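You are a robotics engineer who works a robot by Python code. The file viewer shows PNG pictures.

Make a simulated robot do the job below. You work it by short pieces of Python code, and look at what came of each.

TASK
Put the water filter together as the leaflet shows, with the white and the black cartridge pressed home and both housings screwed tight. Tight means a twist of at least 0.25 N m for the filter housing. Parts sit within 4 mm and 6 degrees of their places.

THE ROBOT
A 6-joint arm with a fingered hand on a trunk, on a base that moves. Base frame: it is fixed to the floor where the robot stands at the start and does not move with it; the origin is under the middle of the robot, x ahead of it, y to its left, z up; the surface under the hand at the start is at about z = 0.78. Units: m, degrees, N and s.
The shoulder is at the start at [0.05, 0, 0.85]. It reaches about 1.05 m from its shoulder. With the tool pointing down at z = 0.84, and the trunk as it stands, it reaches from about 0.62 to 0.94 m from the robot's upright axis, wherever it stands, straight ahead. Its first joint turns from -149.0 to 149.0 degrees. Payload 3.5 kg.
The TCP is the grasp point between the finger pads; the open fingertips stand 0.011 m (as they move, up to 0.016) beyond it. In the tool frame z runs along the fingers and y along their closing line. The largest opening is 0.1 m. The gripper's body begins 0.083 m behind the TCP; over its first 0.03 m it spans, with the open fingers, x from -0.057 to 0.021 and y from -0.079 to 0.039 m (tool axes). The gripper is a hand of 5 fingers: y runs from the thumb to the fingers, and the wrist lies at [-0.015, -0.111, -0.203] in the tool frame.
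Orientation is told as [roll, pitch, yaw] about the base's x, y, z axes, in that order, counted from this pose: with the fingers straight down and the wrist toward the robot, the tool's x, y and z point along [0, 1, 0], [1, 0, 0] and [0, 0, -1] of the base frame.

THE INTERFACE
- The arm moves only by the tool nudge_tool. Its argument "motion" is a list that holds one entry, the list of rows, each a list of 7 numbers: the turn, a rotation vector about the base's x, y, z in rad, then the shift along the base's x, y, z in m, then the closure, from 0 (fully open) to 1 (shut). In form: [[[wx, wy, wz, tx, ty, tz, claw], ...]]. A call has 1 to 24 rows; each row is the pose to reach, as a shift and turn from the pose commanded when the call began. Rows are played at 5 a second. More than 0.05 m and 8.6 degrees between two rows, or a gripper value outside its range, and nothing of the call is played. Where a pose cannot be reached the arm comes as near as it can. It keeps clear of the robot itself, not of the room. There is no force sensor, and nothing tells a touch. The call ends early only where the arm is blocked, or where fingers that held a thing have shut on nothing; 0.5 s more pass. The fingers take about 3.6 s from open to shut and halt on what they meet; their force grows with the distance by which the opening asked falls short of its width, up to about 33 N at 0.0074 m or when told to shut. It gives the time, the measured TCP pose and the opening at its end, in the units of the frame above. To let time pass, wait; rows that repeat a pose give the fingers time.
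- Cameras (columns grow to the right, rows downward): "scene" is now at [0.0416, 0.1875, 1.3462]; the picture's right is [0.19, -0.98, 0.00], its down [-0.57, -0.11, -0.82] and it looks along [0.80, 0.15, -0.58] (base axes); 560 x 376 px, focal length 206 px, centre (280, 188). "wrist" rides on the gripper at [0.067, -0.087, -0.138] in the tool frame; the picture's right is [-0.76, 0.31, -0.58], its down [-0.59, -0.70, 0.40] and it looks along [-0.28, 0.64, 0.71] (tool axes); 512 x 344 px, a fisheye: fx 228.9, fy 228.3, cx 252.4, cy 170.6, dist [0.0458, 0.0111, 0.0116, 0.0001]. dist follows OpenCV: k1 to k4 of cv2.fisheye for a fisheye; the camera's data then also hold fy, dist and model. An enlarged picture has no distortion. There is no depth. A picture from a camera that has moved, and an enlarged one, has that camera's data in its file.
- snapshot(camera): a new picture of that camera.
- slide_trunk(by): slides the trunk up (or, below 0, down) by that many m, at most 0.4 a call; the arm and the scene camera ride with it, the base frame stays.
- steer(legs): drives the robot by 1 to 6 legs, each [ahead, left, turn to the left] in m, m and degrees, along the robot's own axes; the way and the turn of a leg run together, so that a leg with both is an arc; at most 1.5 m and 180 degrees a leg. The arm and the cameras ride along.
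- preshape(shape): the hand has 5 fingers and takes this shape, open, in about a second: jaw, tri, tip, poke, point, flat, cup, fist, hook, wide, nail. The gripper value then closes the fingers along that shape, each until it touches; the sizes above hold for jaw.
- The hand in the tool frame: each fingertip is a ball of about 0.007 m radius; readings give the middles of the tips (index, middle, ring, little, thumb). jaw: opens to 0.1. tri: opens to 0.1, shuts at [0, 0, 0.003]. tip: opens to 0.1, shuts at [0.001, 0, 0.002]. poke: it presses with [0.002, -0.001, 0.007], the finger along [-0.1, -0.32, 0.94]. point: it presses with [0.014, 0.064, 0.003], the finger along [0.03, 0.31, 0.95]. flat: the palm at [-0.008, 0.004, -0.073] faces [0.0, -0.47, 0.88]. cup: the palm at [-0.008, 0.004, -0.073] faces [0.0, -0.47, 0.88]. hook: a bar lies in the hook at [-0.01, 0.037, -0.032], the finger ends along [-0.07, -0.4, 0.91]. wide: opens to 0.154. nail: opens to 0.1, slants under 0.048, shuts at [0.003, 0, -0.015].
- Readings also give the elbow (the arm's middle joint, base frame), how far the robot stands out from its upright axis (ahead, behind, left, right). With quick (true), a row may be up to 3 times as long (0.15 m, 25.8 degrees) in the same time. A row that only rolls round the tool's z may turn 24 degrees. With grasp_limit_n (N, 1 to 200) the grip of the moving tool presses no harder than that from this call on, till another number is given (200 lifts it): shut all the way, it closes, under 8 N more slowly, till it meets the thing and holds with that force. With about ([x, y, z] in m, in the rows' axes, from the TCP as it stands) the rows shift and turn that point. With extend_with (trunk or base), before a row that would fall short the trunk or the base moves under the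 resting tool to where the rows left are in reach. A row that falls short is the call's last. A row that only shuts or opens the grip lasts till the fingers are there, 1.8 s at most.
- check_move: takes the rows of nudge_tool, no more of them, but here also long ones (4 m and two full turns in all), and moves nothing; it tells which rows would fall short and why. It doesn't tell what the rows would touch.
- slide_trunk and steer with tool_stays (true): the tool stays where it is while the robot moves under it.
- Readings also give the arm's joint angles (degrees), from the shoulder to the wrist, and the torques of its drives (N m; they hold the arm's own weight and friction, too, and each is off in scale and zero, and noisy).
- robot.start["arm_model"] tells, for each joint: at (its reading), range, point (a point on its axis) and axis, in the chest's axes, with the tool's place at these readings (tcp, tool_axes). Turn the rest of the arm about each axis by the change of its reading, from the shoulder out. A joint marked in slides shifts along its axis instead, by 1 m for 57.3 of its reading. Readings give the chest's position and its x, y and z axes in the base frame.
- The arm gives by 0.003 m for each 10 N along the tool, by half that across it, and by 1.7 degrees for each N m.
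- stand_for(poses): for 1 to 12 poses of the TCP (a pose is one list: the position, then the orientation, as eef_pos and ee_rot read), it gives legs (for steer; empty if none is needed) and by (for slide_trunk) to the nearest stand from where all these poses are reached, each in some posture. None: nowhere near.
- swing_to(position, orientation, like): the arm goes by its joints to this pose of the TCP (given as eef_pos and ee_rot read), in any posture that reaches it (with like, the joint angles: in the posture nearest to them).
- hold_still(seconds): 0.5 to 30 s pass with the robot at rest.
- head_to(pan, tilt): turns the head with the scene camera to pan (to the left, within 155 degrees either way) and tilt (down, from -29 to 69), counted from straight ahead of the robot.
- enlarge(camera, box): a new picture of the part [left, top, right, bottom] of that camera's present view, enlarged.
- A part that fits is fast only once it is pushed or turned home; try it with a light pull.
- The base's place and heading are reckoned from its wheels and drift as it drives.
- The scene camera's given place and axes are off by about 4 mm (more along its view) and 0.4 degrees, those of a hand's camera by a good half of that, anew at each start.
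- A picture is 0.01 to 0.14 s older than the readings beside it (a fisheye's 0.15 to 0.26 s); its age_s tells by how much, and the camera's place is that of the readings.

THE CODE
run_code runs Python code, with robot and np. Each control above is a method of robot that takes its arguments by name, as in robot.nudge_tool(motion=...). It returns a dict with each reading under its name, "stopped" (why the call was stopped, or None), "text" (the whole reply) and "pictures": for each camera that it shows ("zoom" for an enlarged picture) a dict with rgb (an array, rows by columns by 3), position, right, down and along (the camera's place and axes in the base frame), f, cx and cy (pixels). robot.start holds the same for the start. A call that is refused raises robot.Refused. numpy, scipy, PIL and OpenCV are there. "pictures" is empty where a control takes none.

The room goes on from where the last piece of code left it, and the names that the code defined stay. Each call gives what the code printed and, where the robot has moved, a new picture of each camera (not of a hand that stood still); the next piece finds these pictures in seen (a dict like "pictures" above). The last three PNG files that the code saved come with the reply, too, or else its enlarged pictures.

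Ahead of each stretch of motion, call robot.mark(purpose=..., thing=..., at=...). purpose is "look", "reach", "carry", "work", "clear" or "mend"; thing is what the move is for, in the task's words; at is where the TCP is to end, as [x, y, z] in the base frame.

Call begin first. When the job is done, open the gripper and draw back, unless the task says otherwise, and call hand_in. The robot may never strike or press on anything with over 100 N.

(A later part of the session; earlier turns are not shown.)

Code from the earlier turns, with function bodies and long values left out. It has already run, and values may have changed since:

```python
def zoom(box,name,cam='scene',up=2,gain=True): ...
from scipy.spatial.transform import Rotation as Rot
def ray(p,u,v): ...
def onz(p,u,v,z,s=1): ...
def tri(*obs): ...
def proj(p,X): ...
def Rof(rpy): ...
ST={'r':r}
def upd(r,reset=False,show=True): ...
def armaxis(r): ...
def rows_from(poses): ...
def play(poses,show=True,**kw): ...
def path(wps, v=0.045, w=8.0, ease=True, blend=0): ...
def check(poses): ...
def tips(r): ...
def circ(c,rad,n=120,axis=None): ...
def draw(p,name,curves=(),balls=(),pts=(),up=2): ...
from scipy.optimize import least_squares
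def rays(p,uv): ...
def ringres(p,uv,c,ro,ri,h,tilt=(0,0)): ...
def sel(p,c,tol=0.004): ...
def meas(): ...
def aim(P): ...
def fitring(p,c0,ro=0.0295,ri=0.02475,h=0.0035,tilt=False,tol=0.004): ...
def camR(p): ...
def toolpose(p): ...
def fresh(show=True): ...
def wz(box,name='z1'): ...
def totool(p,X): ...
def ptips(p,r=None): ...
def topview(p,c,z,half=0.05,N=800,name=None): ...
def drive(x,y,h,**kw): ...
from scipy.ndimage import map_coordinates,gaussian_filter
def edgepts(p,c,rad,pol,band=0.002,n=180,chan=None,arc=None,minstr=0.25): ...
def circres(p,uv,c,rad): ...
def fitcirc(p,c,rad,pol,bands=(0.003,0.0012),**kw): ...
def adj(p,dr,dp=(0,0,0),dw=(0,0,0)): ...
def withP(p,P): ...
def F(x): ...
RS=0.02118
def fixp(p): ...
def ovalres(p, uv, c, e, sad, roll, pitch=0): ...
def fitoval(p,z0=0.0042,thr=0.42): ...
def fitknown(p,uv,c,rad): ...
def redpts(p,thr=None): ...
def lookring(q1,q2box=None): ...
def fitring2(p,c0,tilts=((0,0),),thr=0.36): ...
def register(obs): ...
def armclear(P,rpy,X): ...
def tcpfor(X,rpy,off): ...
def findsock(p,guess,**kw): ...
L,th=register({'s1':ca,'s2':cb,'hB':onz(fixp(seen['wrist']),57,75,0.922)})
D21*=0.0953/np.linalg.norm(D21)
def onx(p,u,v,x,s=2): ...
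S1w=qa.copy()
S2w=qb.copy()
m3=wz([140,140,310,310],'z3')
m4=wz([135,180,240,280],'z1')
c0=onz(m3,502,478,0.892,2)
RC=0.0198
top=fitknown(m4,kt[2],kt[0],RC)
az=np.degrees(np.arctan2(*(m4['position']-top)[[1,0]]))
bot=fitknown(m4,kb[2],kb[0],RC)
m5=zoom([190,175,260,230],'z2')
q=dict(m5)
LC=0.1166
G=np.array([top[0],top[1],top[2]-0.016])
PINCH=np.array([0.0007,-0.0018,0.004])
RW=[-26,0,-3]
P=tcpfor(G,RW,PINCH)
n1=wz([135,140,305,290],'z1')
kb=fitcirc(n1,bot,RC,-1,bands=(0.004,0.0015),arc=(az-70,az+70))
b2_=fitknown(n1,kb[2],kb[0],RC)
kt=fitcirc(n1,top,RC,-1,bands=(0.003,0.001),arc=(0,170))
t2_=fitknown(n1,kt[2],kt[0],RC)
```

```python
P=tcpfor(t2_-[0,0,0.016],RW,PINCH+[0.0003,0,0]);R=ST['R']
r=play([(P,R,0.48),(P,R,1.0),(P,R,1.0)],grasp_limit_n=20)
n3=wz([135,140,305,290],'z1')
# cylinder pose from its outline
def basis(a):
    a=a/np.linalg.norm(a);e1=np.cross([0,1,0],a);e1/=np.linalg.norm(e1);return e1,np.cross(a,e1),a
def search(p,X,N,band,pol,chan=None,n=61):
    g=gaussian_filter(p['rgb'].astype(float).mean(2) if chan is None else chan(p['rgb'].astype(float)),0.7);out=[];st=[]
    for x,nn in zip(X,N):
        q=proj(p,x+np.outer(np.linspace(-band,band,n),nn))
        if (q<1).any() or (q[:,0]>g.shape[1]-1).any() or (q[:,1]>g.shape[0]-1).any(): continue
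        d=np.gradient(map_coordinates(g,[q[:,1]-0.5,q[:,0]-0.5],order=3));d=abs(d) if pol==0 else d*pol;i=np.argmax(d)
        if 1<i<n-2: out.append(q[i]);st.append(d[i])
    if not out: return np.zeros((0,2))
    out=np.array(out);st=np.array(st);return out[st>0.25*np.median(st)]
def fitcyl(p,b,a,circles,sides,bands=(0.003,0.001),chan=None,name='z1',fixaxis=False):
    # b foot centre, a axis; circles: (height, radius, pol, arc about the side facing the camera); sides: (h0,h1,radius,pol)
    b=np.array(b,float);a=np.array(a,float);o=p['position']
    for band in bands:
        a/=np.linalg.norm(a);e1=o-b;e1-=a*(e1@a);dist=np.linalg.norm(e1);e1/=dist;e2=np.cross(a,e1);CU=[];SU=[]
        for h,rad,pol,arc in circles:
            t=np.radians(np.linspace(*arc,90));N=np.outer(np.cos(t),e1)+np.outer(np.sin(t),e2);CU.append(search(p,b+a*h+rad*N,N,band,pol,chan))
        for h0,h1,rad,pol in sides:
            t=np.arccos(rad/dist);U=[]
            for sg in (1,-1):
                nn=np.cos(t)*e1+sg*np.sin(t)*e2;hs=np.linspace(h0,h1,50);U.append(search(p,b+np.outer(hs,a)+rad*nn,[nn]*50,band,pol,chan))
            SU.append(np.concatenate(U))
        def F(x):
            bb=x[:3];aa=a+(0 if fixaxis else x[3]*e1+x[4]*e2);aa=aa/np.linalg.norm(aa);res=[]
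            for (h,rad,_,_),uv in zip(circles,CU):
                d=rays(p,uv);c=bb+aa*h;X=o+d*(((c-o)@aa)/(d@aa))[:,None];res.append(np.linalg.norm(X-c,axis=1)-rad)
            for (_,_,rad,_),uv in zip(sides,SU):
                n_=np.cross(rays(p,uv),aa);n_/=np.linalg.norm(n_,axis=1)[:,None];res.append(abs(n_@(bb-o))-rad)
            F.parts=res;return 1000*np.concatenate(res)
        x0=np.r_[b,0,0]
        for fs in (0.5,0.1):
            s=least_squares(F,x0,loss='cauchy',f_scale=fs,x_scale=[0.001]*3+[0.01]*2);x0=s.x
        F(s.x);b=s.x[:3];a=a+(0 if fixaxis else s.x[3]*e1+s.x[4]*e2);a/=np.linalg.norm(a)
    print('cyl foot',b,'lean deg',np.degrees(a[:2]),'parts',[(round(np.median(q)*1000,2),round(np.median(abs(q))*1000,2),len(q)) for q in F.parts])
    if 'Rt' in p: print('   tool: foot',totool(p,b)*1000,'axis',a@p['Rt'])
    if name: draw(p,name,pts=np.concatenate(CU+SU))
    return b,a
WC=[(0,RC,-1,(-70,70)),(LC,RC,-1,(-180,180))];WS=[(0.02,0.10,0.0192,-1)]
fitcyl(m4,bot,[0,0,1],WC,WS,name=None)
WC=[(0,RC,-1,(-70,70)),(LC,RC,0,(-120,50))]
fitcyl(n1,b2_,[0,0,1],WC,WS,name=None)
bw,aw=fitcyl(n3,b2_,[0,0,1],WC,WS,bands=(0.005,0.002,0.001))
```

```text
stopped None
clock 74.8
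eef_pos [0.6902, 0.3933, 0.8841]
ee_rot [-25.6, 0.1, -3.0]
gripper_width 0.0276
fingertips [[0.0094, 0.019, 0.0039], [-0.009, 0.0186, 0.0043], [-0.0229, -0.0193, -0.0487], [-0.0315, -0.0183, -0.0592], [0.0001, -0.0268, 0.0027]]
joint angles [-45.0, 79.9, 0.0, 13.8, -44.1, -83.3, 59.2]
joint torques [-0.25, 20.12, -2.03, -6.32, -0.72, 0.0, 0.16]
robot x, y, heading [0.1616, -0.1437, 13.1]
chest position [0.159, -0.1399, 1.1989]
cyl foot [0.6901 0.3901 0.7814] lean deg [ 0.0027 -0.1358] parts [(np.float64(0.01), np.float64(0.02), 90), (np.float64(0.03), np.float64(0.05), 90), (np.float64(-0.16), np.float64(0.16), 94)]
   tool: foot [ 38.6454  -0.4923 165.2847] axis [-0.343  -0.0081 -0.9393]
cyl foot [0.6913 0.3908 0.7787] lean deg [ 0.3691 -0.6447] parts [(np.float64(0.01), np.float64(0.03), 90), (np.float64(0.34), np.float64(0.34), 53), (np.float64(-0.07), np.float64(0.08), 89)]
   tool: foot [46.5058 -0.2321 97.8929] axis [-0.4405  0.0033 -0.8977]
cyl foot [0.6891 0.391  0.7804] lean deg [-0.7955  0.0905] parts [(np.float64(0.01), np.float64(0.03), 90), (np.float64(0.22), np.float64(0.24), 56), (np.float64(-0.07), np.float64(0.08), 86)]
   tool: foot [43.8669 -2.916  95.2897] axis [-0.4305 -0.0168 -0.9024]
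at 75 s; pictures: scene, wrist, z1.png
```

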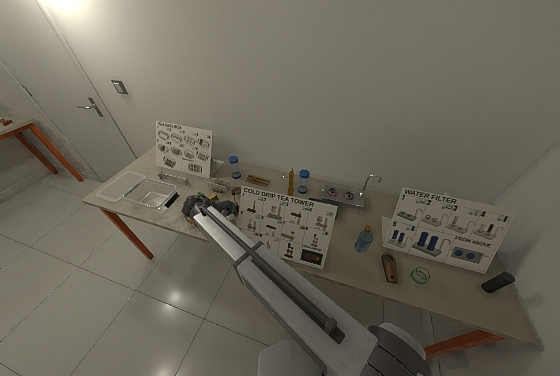

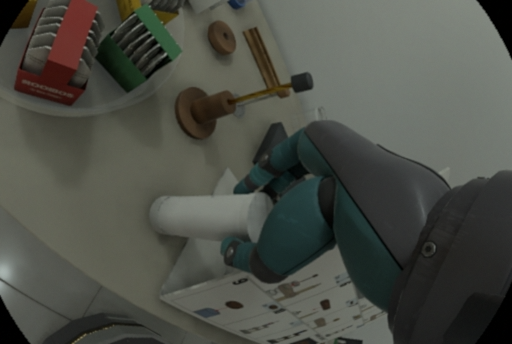

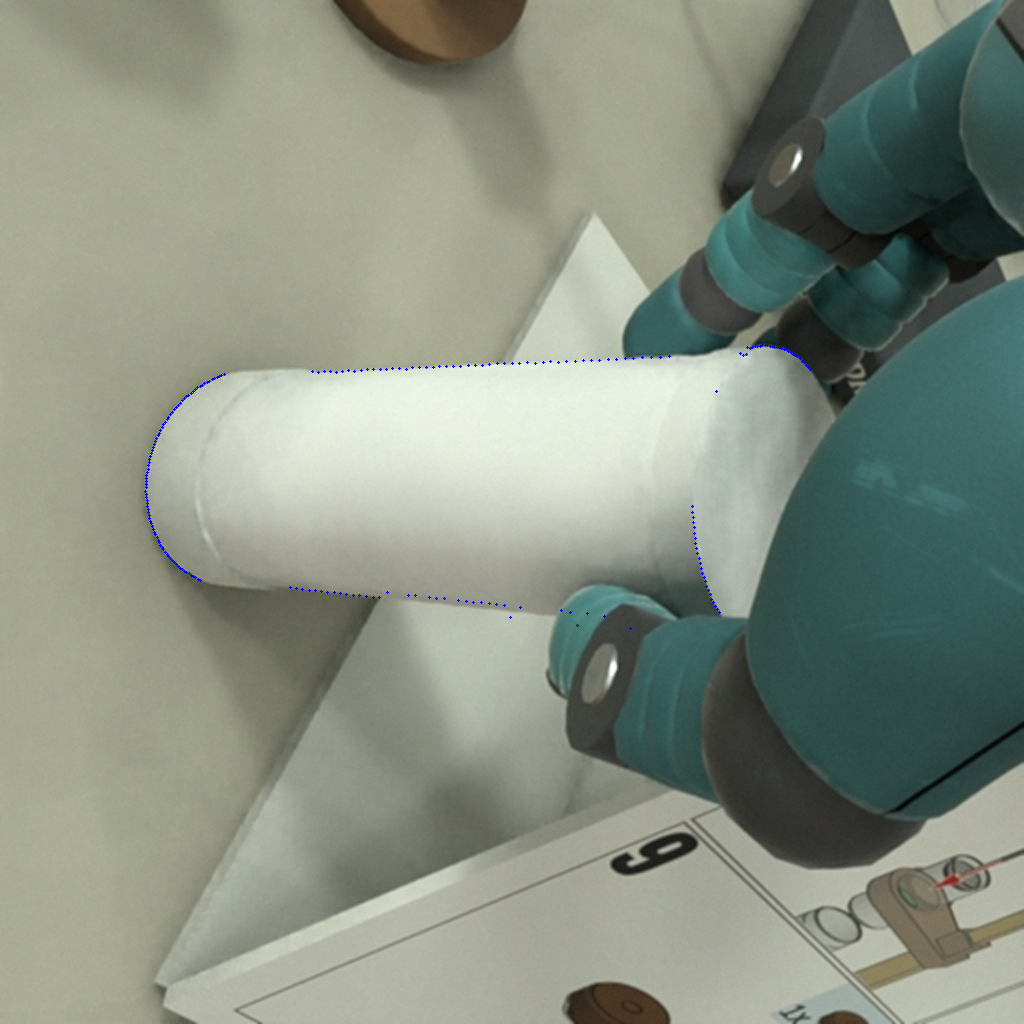

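```python
robot.mark(purpose="carry", thing="white cartridge", at=[S1w[0],S1w[1],0.913])
P=ST['P'].copy();R=ST['R']
r=play([(P+d,R,1.0) for d in ([0,0,0.005],[0,0.002,0.018],[0,0.007,0.045],[0,0.013,0.08],[0,0.018,0.12],[0,0.02,0.15])])
n4=wz([135,140,305,290],'z1')
WS=[(0.02,0.10,0.01905,0)]
def carried(pold,b,a,pnew): return pnew['P']+pnew['Rt']@totool(pold,b),pnew['Rt']@(a@pold['Rt'])
bw,aw=fitcyl(n4,*carried(n3,bw,aw,n4),WC,WS,bands=(0.005,0.002,0.001))
```

```text
stopped None
clock 76.6
eef_pos [0.6894, 0.4135, 1.0312]
ee_rot [-26.0, 0.4, -3.0]
gripper_width 0.0263
fingertips [[0.0094, 0.019, 0.0039], [-0.0099, 0.0181, 0.0043], [-0.0229, -0.0192, -0.0556], [-0.0315, -0.0169, -0.0632], [0.0001, -0.0268, 0.0027]]
joint angles [-45.8, 91.8, 0.0, 14.2, -43.7, -92.8, 51.1]
joint torques [-0.15, 20.26, -1.85, 0.11, -0.8, 0.1, 0.19]
robot x, y, heading [0.1616, -0.1437, 13.1]
chest position [0.159, -0.1399, 1.1989]
cyl foot [0.6894 0.4094 0.9317] lean deg [-1.478   1.6644] parts [(np.float64(0.01), np.float64(0.02), 48), (np.float64(0.02), np.float64(0.05), 68), (np.float64(-0.02), np.float64(0.06), 84)]
   tool: foot [42.634  -2.1896 94.5056] axis [-0.4134 -0.0342 -0.9099]
at 77 s; pictures: scene, wrist, z1.png
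```

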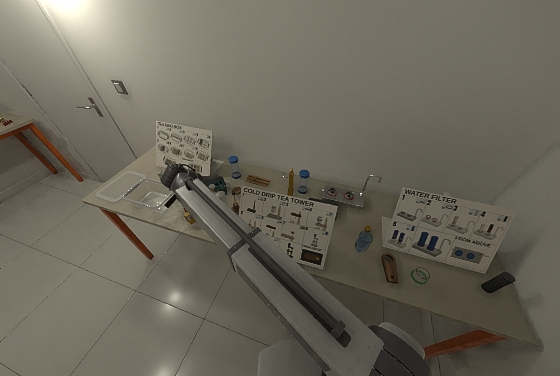

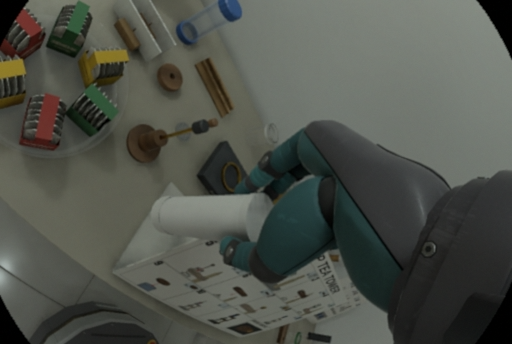

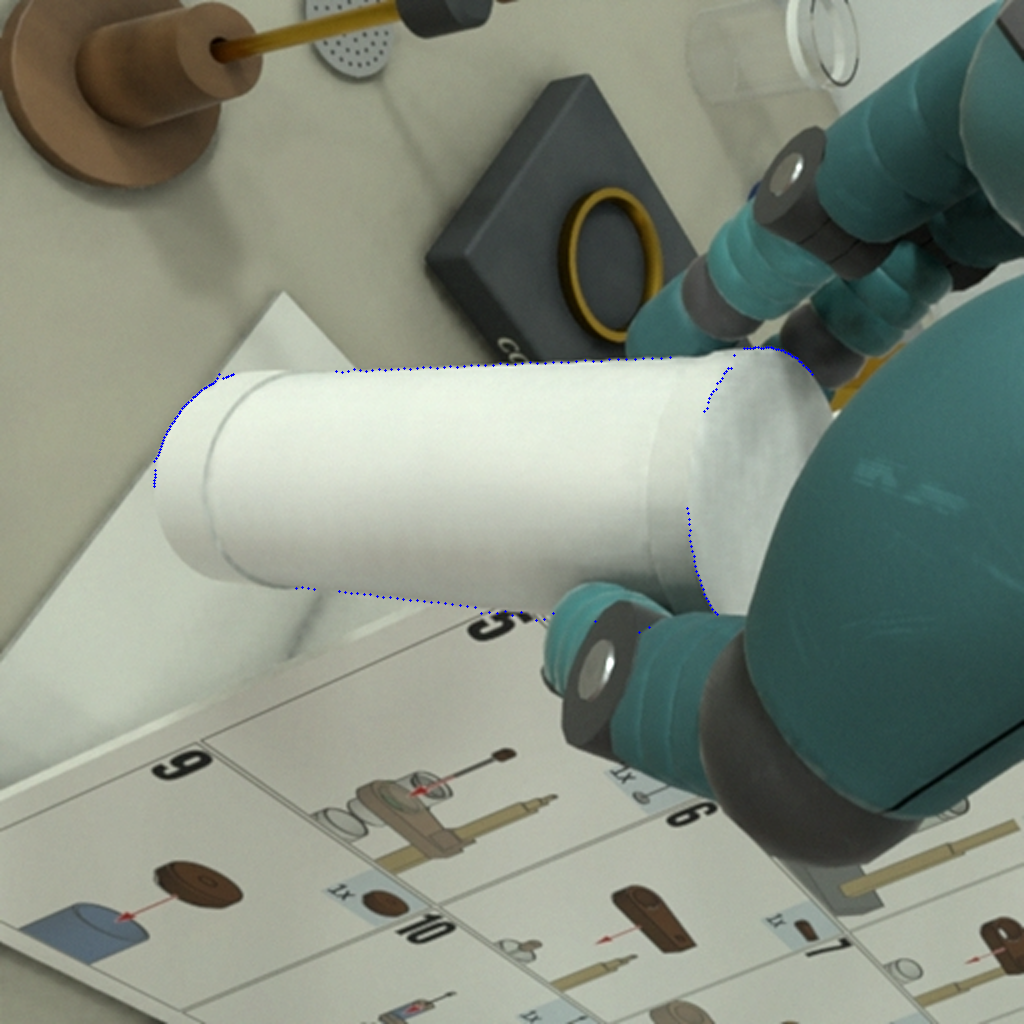

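```python
def upright(p,b,a,yaw=None):
    # commanded orientation that stands the held axis upright; foot offset in the tool frame
    v=np.cross(a,[0,0,1]);Q=Rot.from_rotvec(v/np.linalg.norm(v)*np.arcsin(np.linalg.norm(v)))
    if yaw is not None: Q=Rof([0,0,yaw-ST['R'].as_euler('xyz',degrees=True)[2]])*Q
    return Q*ST['R'],Q.apply(b-p['P'])
Rg,off=upright(n4,bw,aw,40);Pg=S1w+[0,0,0.025]-off;print(Pg,Rg.as_euler('xyz',degrees=True))
print([armclear(Pg-[0,0,0.05],Rg.as_euler('xyz',degrees=True),L['TR']+[0,d,0]) for d in (0,0.02)])
ps=path([([0.70,0.415,1.17],None,None),([0.78,0.33,1.22],[-25,0.5,6],None),([0.93,0.10,1.22],[-25,1,24],None),([1.035,-0.065,1.16],Rg,None),(Pg+[0,0,0.1],None,None),(Pg,None,None)],v=0.042,blend=1)
print(len(ps));check(ps)
```

```text
[ 1.0495 -0.0757  0.9545] [-24.4144   1.5633  40.0216]
[(np.float64(0.09041080979360501), np.float64(0.7231471349137462)), (np.float64(0.09817386301240175), np.float64(0.7231471349137462))]
24
every row is in reach
fingertips at the last pose, as now bent (base frame): [[1.057, -0.058, 0.944], [1.067, -0.071, 0.952], [1.033, -0.084, 1.012], [1.038, -0.087, 1.023], [1.027, -0.093, 0.95]]
at 77 s; pictures: scene, wrist
```

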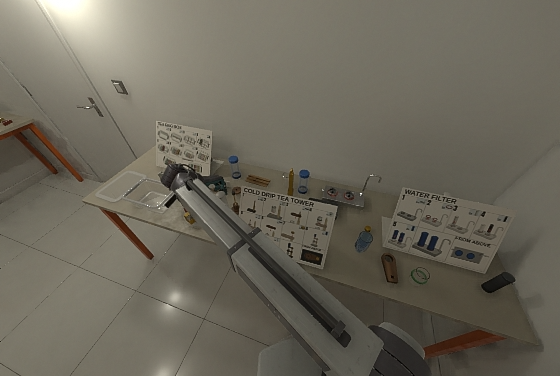

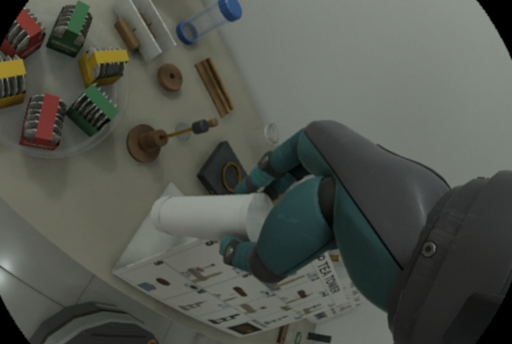

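```python
r=play(ps)
o1=wz([115,140,290,290],'z1')
bw,aw=fitcyl(o1,*carried(n4,bw,aw,o1),WC,WS,bands=(0.005,0.002,0.001))
def boxat(X,half,cam='wrist'):
    p=robot.snapshot(camera=cam)['pictures'][cam];u,v=proj(p,X)[0];hy=half*(1 if cam=='wrist' else 0.67)
    W,H=(512,344) if cam=='wrist' else (560,376)
    return [int(max(0,u-half)),int(max(0,v-hy)),int(min(W,u+half)),int(min(H,v+hy))]
o2=wz(boxat((S1w+S2w)/2,50),'z2')
o3=zoom(boxat(S1w+[0,0,0.05],28,'scene'),'z3')
```

```text
stopped None
clock 81.8
eef_pos [1.0478, -0.0755, 0.951]
ee_rot [-24.0, 1.9, 40.0]
gripper_width 0.0259
fingertips [[0.0094, 0.019, 0.0039], [-0.0094, 0.0173, 0.0043], [-0.0229, -0.0192, -0.0556], [-0.0315, -0.0169, -0.0632], [0.0006, -0.0272, 0.0025]]
joint angles [9.8, 85.6, 0.0, 13.6, 7.0, -44.6, -48.4]
joint torques [-0.34, 21.23, -2.16, -3.45, 0.32, 0.96, 0.14]
robot x, y, heading [0.1616, -0.1437, 13.1]
chest position [0.1597, -0.1408, 1.2009]
cyl foot [ 1.0438 -0.0791  0.8509] lean deg [ 0.7629 -0.0464] parts [(np.float64(-0.0), np.float64(0.03), 90), (np.float64(0.03), np.float64(0.06), 79), (np.float64(-0.05), np.float64(0.08), 94)]
   tool: foot [43.1791 -3.0013 94.4185] axis [-0.4147 -0.0244 -0.9096]
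at 82 s; pictures: scene, wrist, z1.png, z2.png, z3.png
```

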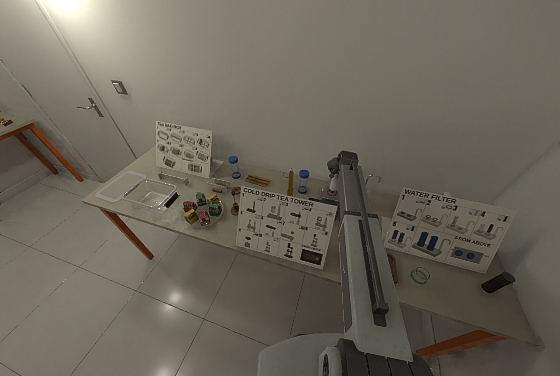

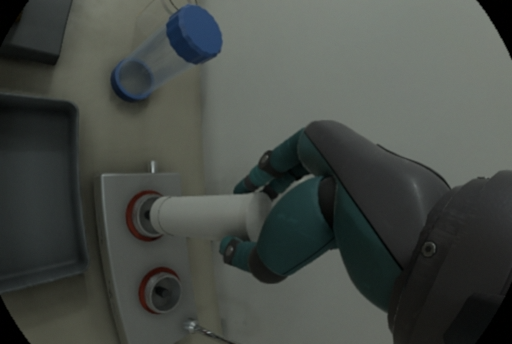

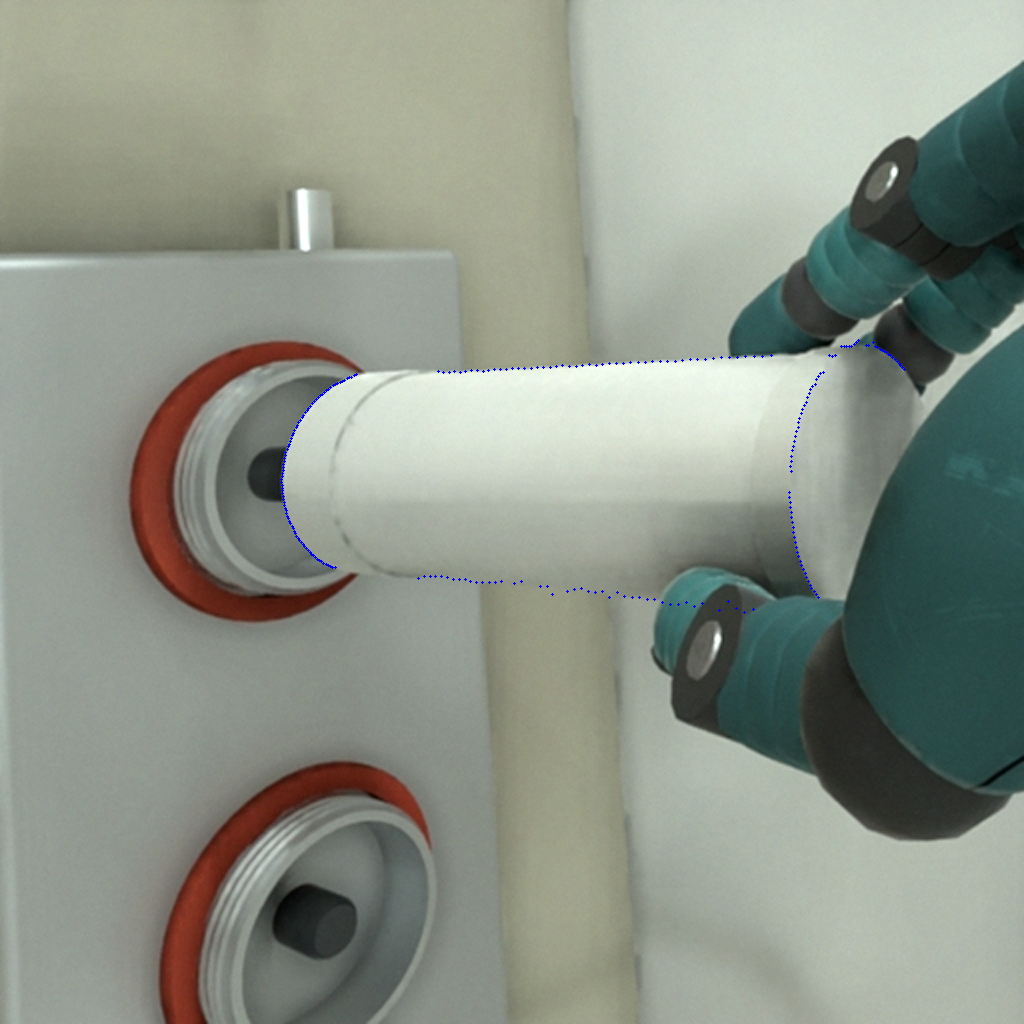

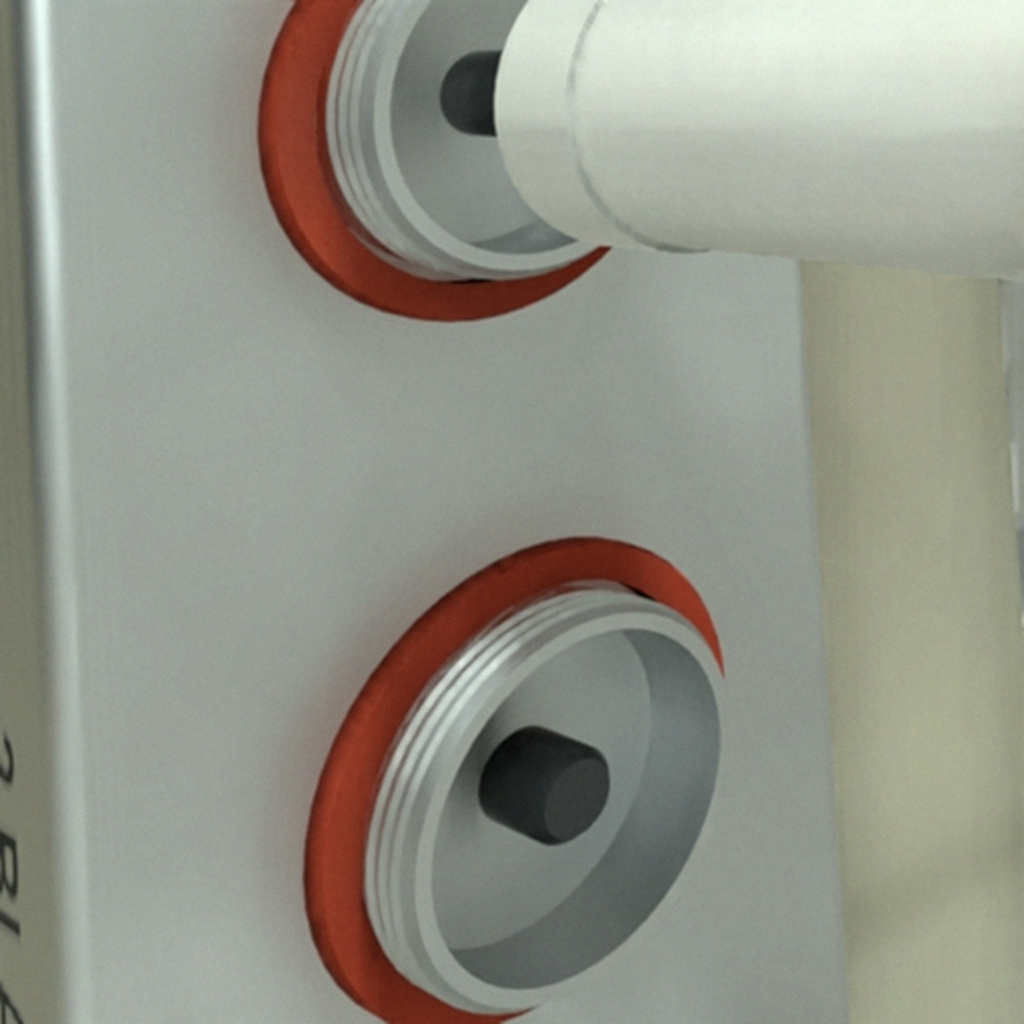

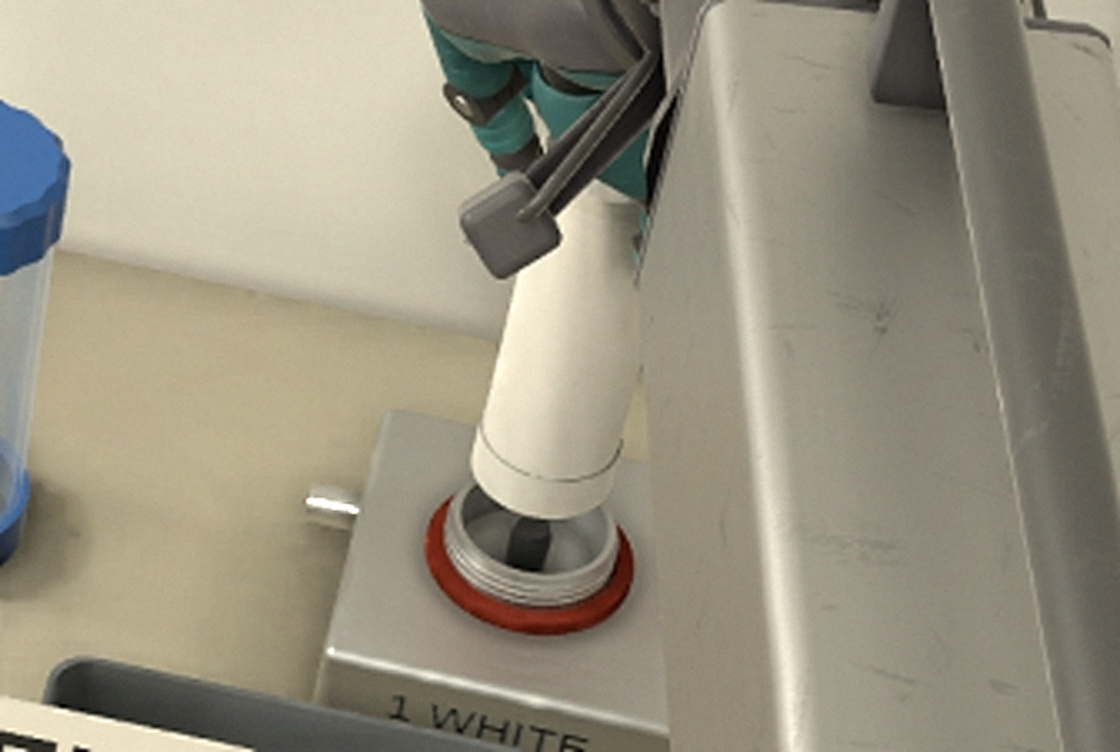

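```python
def sockarc(p,guess,span=95,**kw):
    az=np.degrees(np.arctan2(*(p['position']-guess)[[1,0]]))
    k=fitcirc(p,guess,RS,1,bands=(0.0012,0.0007),arc=(az-span,az+span),**kw);return fitknown(p,k[2],guess,RS),k[2]
_,s2=findsock(o2,onz(o2,576,808,0.828,2))
o4=wz(boxat(S1w,40),'z1')
s1,uv=sockarc(o4,s2-D21);print(s2-D21)
b4,_=fitcyl(o4,bw,aw,[(0,RC,-1,(-78,78))],[],bands=(0.001,0.0006),fixaxis=True)
bm=(b4+bw)/2;sm=(s1+s2-D21)/2
Rg,off=upright(o1,bm,aw);Pg=sm+[0,0,0.004]-off
r=play(path([(Pg,Rg,None)],v=0.008))
o5=wz([115,140,290,290],'z1');bw,aw=fitcyl(o5,*carried(o1,bw,aw,o5),WC,WS,bands=(0.001,0.0007))
o6=wz(boxat(S2w,40),'z2');_,s2=findsock(o6,s2)
o7=wz(boxat(S1w,40),'z3');s1,uv=sockarc(o7,s2-D21,80);print(s2-D21,'foot-socket',(bw-(s2-D21))*1000,(bw-s1)*1000)
```

```text
circle [ 1.0359 -0.1753  0.828 ] r 0.02116 res 0.018 n 180
known-size circle [ 1.036  -0.1755  0.8278] 0.018085823755604677
circle [ 1.0445 -0.0806  0.8278] r 0.02118 res 0.015 n 180
known-size circle [ 1.0445 -0.0806  0.8278] 0.015438792427567571
[ 1.0447 -0.0806  0.8278]
cyl foot [ 1.0442 -0.0792  0.8503] lean deg [ 0.7629 -0.0464] parts [(np.float64(-0.0), np.float64(0.02), 81)]
   tool: foot [43.1553 -2.7866 95.0836] axis [-0.4147 -0.0244 -0.9096]
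stopped None
clock 83.5
eef_pos [1.0469, -0.0769, 0.9333]
ee_rot [-25.1, 1.1, 40.0]
gripper_width 0.0259
fingertips [[0.0078, 0.0186, 0.0037], [-0.0094, 0.0173, 0.0043], [-0.0229, -0.0192, -0.0556], [-0.0315, -0.0169, -0.0632], [-0.0016, -0.0274, 0.0024]]
joint angles [9.8, 84.0, 0.0, 13.5, 6.9, -41.9, -48.8]
joint torques [-0.4, 20.39, -1.96, -4.3, 0.26, 1.14, 0.18]
robot x, y, heading [0.1616, -0.1437, 13.1]
chest position [0.1597, -0.1408, 1.2009]
cyl foot [ 1.0445 -0.0819  0.8325] lean deg [0.1495 0.4748] parts [(np.float64(0.01), np.float64(0.01), 90), (np.float64(0.02), np.float64(0.05), 71), (np.float64(-0.04), np.float64(0.07), 92)]
   tool: foot [42.7719 -4.0862 94.1078] axis [-0.4179 -0.0153 -0.9084]
circle [ 1.0355 -0.1756  0.8278] r 0.02110 res 0.017 n 180
known-size circle [ 1.036  -0.1761  0.8269] 0.016643364908449157
circle [ 1.0446 -0.0813  0.8269] r 0.02119 res 0.013 n 180
known-size circle [ 1.0445 -0.0813  0.8271] 0.012677787323287296
[ 1.0447 -0.0812  0.8269] foot-socket [-0.2414 -0.7015  5.5931] [-0.0691 -0.655   5.4796]
at 83 s; pictures: scene, wrist, z1.png, z2.png, z3.png
```

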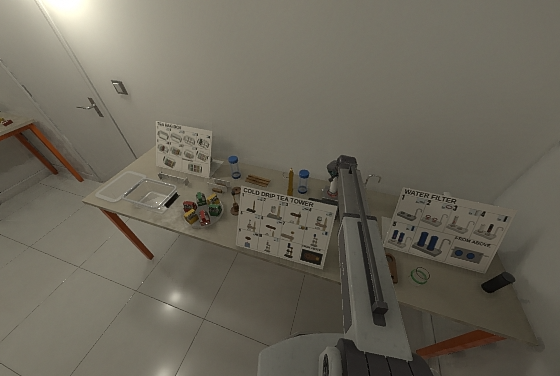

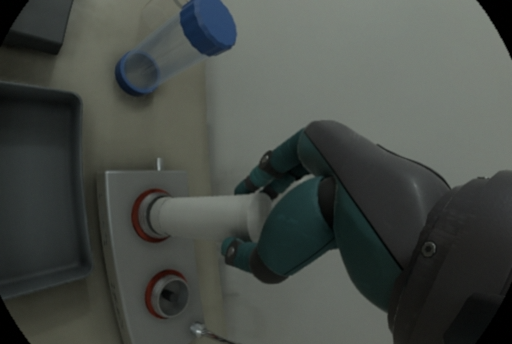

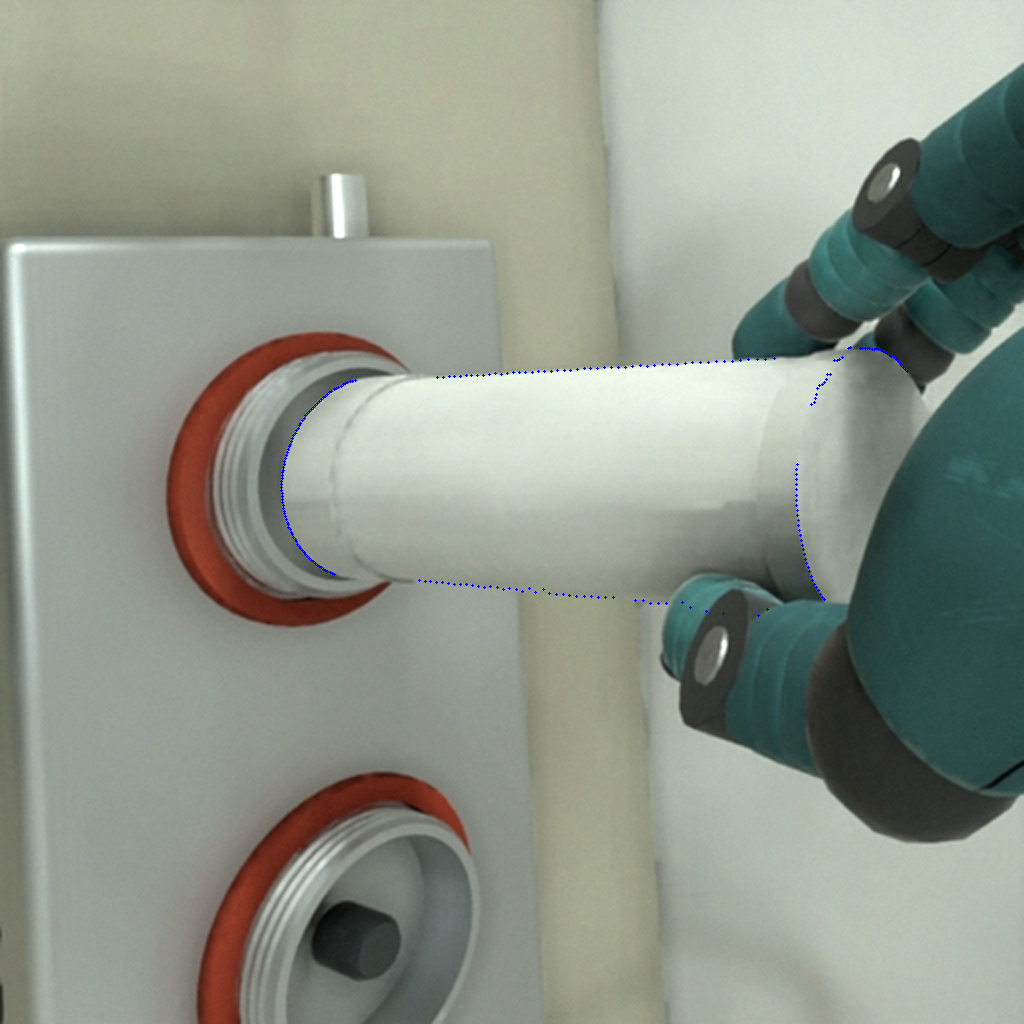

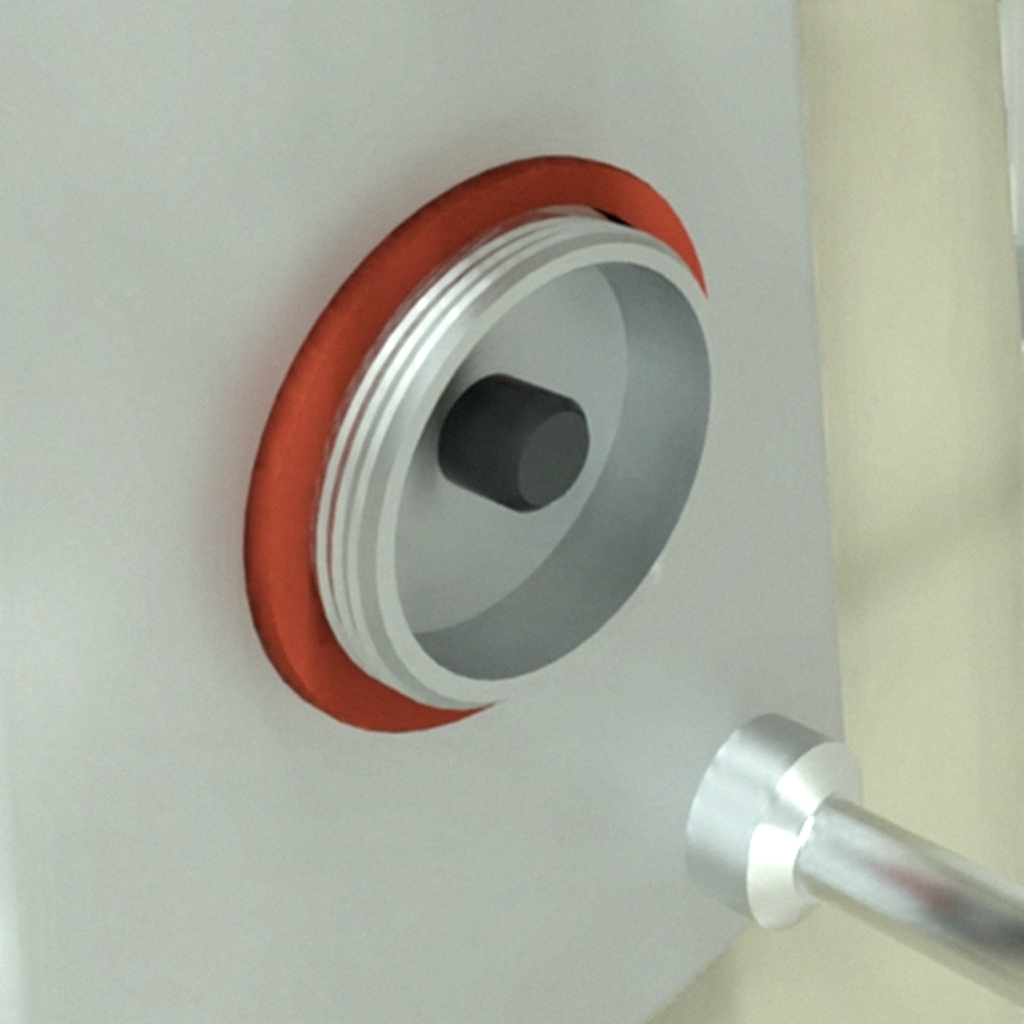

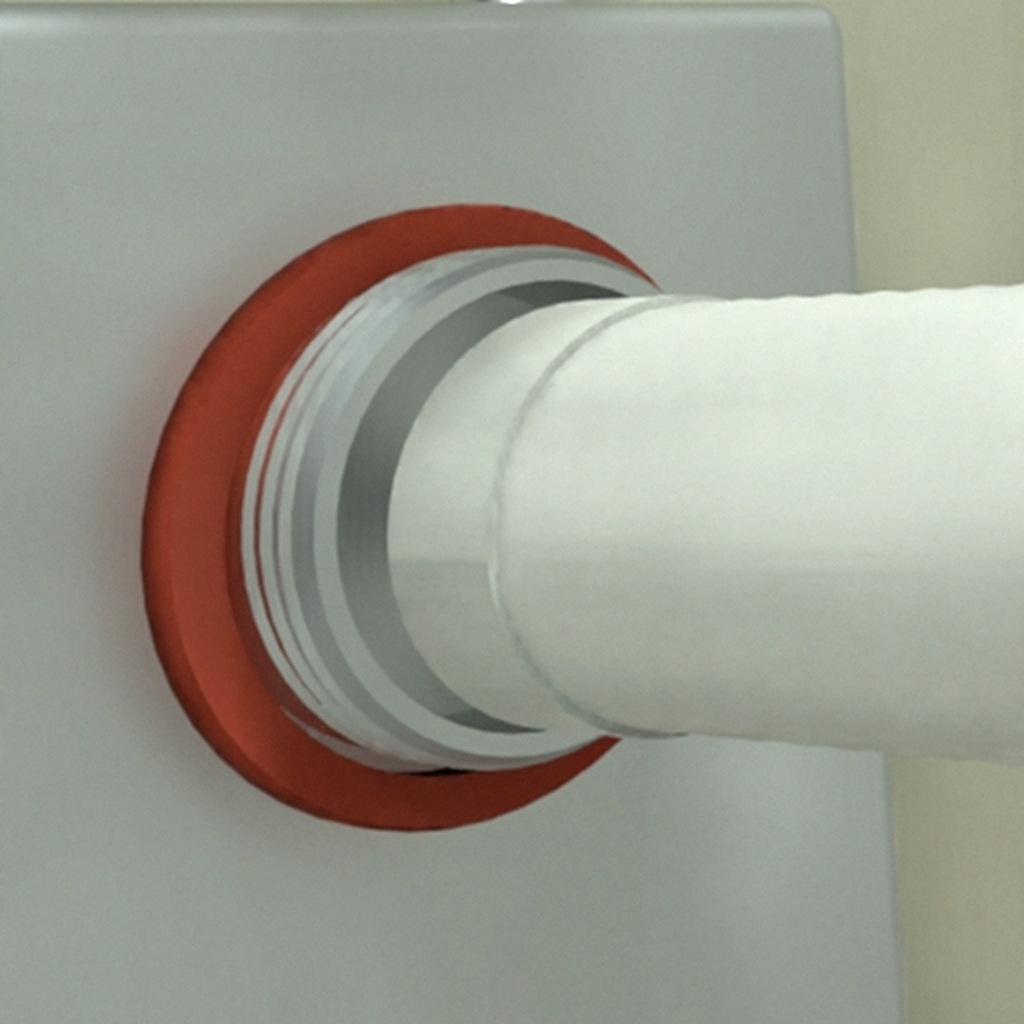

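```python
robot.mark(purpose="work", thing="white cartridge", at=list(ST['P']-[0,0,0.022]))
P=ST['P']+[0.0002,0.0007,0];R=ST['R'];Pins=P.copy()
r=play([(P-[0,0,z],R,1.0) for z in (0.002,0.005,0.008,0.011,0.013)])
def lookW():
    global o5,bw,aw,s2
    old=o5;o5=wz([115,140,290,290],'z1');bw,aw=fitcyl(o5,*carried(old,bw,aw,o5),[WC[1]],[(0.025,0.10,0.01905,0)],bands=(0.003,0.0015,0.0007))
    o6=wz(boxat(S2w,40),'z2');_,s2=findsock(o6,s2,bands=(0.004,0.002,0.001))
    o7=wz(boxat(S1w,40),'z2');print('foot-socket',(bw-(s2-D21))*1000,'top-socket',(bw+aw*LC-(s2-D21))*1000)
    zoom(boxat(S1w+[0,0,0.05],28,'scene'),'z3')
lookW()
```

```text
stopped None
clock 84.7
eef_pos [1.0471, -0.0745, 0.9225]
ee_rot [-25.1, 1.2, 40.0]
gripper_width 0.026
fingertips [[0.0078, 0.0186, 0.0037], [-0.0094, 0.0173, 0.0043], [-0.0229, -0.0192, -0.0556], [-0.0315, -0.0169, -0.0632], [-0.0016, -0.0274, 0.0024]]
joint angles [9.6, 83.1, 0.0, 13.5, 6.8, -40.9, -48.7]
joint torques [-0.63, 16.96, -1.89, -4.5, 0.25, 0.57, 0.24]
robot x, y, heading [0.1616, -0.1437, 13.1]
chest position [0.1593, -0.1408, 1.201]
cyl foot [ 1.0453 -0.0829  0.8198] lean deg [0.0351 1.2744] parts [(np.float64(-0.0), np.float64(0.04), 67), (np.float64(-0.01), np.float64(0.05), 93)]
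   tool: foot [41.3564 -4.6752 94.4789] axis [-0.4094 -0.0076 -0.9123]
circle [ 1.0351 -0.176   0.8269] r 0.02091 res 0.024 n 180
known-size circle [ 1.0367 -0.1777  0.8245] 0.024602958523380764
foot-socket [-0.0423 -0.1166 -4.655 ] top-socket [  0.0291   2.4769 111.9162]
at 85 s; pictures: scene, wrist, z1.png, z2.png, z3.png
```

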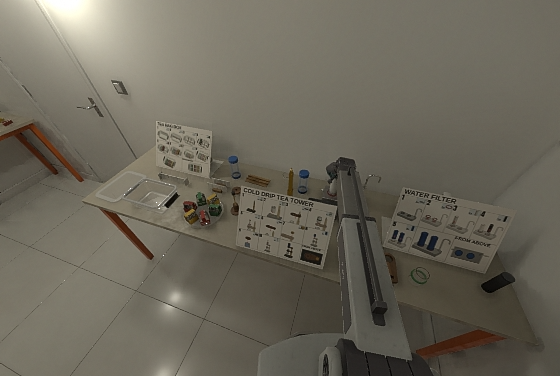

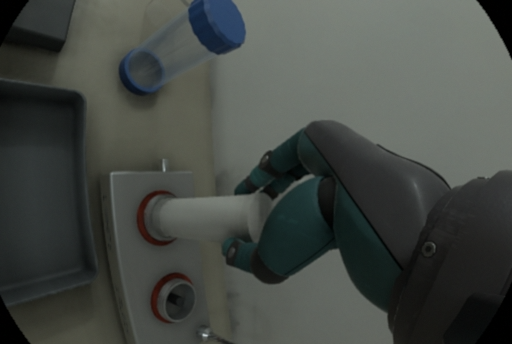

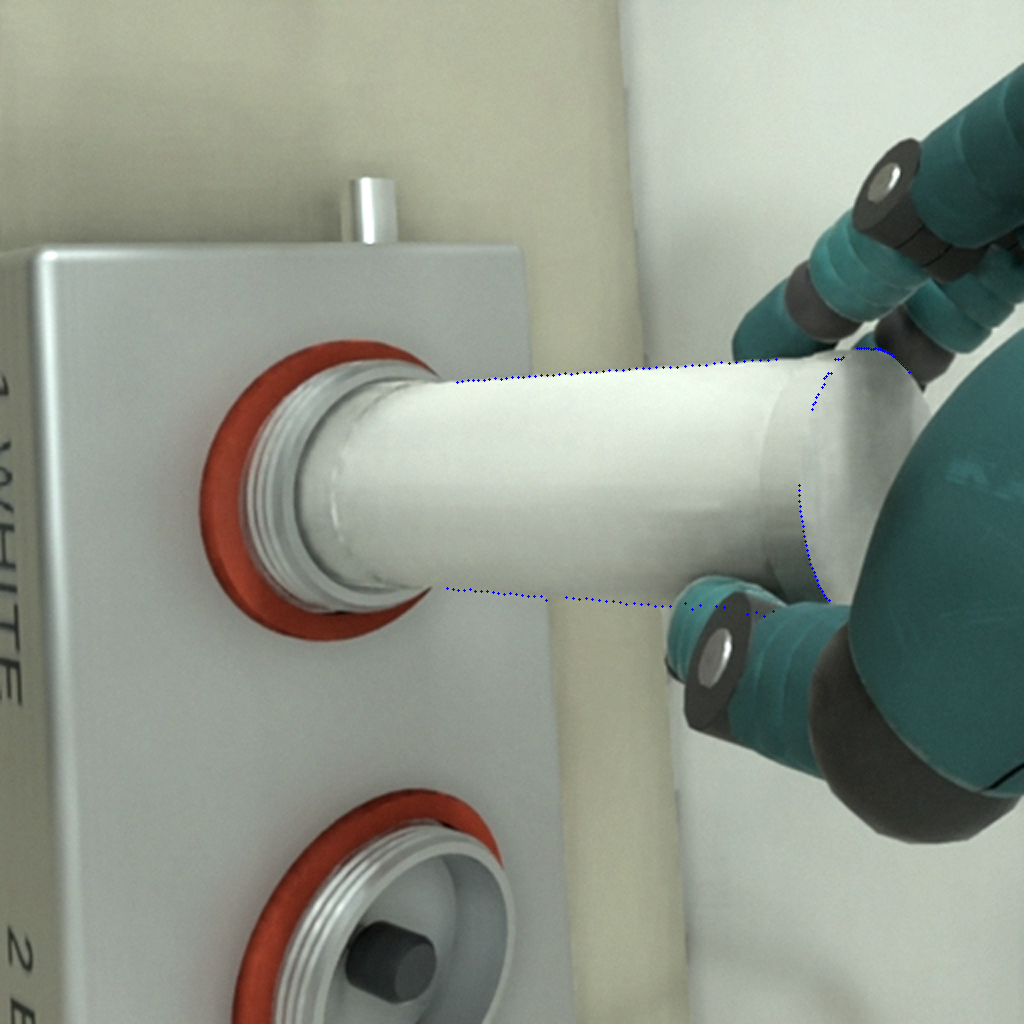

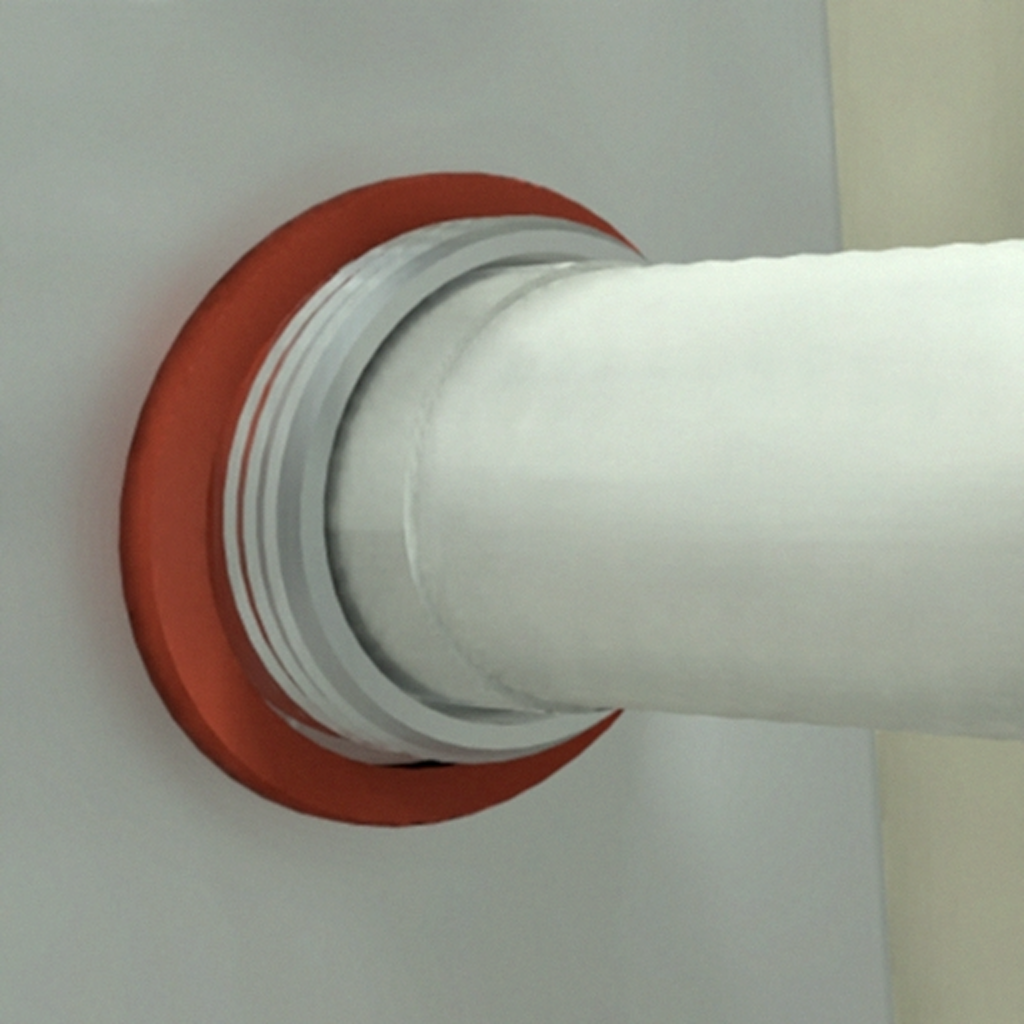

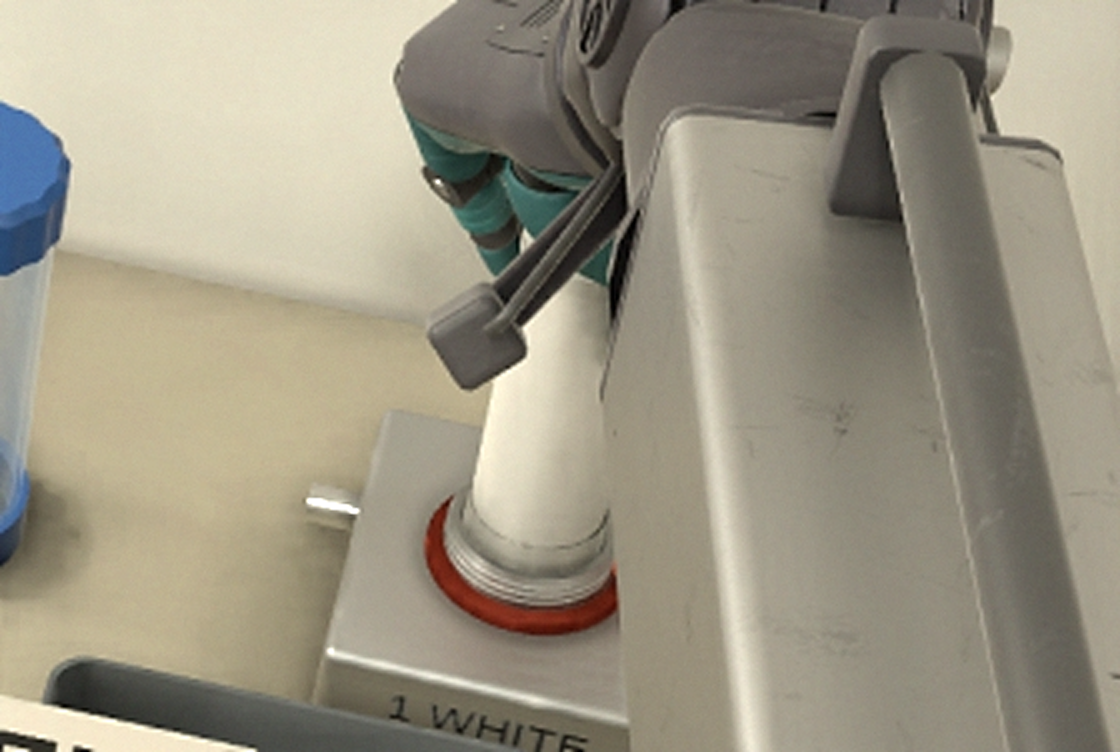

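```python
P=ST['P']+[0,-0.0018,0]
r=play([(P-[0,0,z],R,1.0) for z in (0.002,0.004,0.006,0.008,0.010)],grasp_limit_n=28)
lookW()
```

```text
stopped None
clock 86.0
eef_pos [1.0463, -0.076, 0.9159]
ee_rot [-25.1, 1.1, 40.1]
gripper_width 0.025
fingertips [[0.0071, 0.0182, 0.0035], [-0.0107, 0.0182, 0.0032], [-0.0229, -0.0192, -0.0556], [-0.0315, -0.0169, -0.0632], [-0.0023, -0.027, 0.0027]]
joint angles [9.8, 82.6, 0.0, 13.5, 7.1, -40.2, -49.1]
joint torques [-0.31, 9.2, -1.96, -3.17, 0.12, -0.78, 0.25]
robot x, y, heading [0.1616, -0.1437, 13.1]
chest position [0.1577, -0.1418, 1.1998]
cyl foot [ 1.0466 -0.0826  0.8106] lean deg [-0.5284 -0.1363] parts [(np.float64(0.0), np.float64(0.05), 68), (np.float64(0.0), np.float64(0.06), 93)]
   tool: foot [41.7029 -2.821  93.3555] axis [-0.4204 -0.0263 -0.9069]
circle [ 1.035  -0.1741  0.8245] r 0.02065 res 0.021 n 180
known-size circle [ 1.0383 -0.1775  0.8197] 0.0211325951904838
foot-socket [-0.401   0.0405 -9.0417] top-socket [ -1.4764  -0.2369 107.553 ]
at 86 s; pictures: scene, wrist, z1.png, z2.png, z3.png
```

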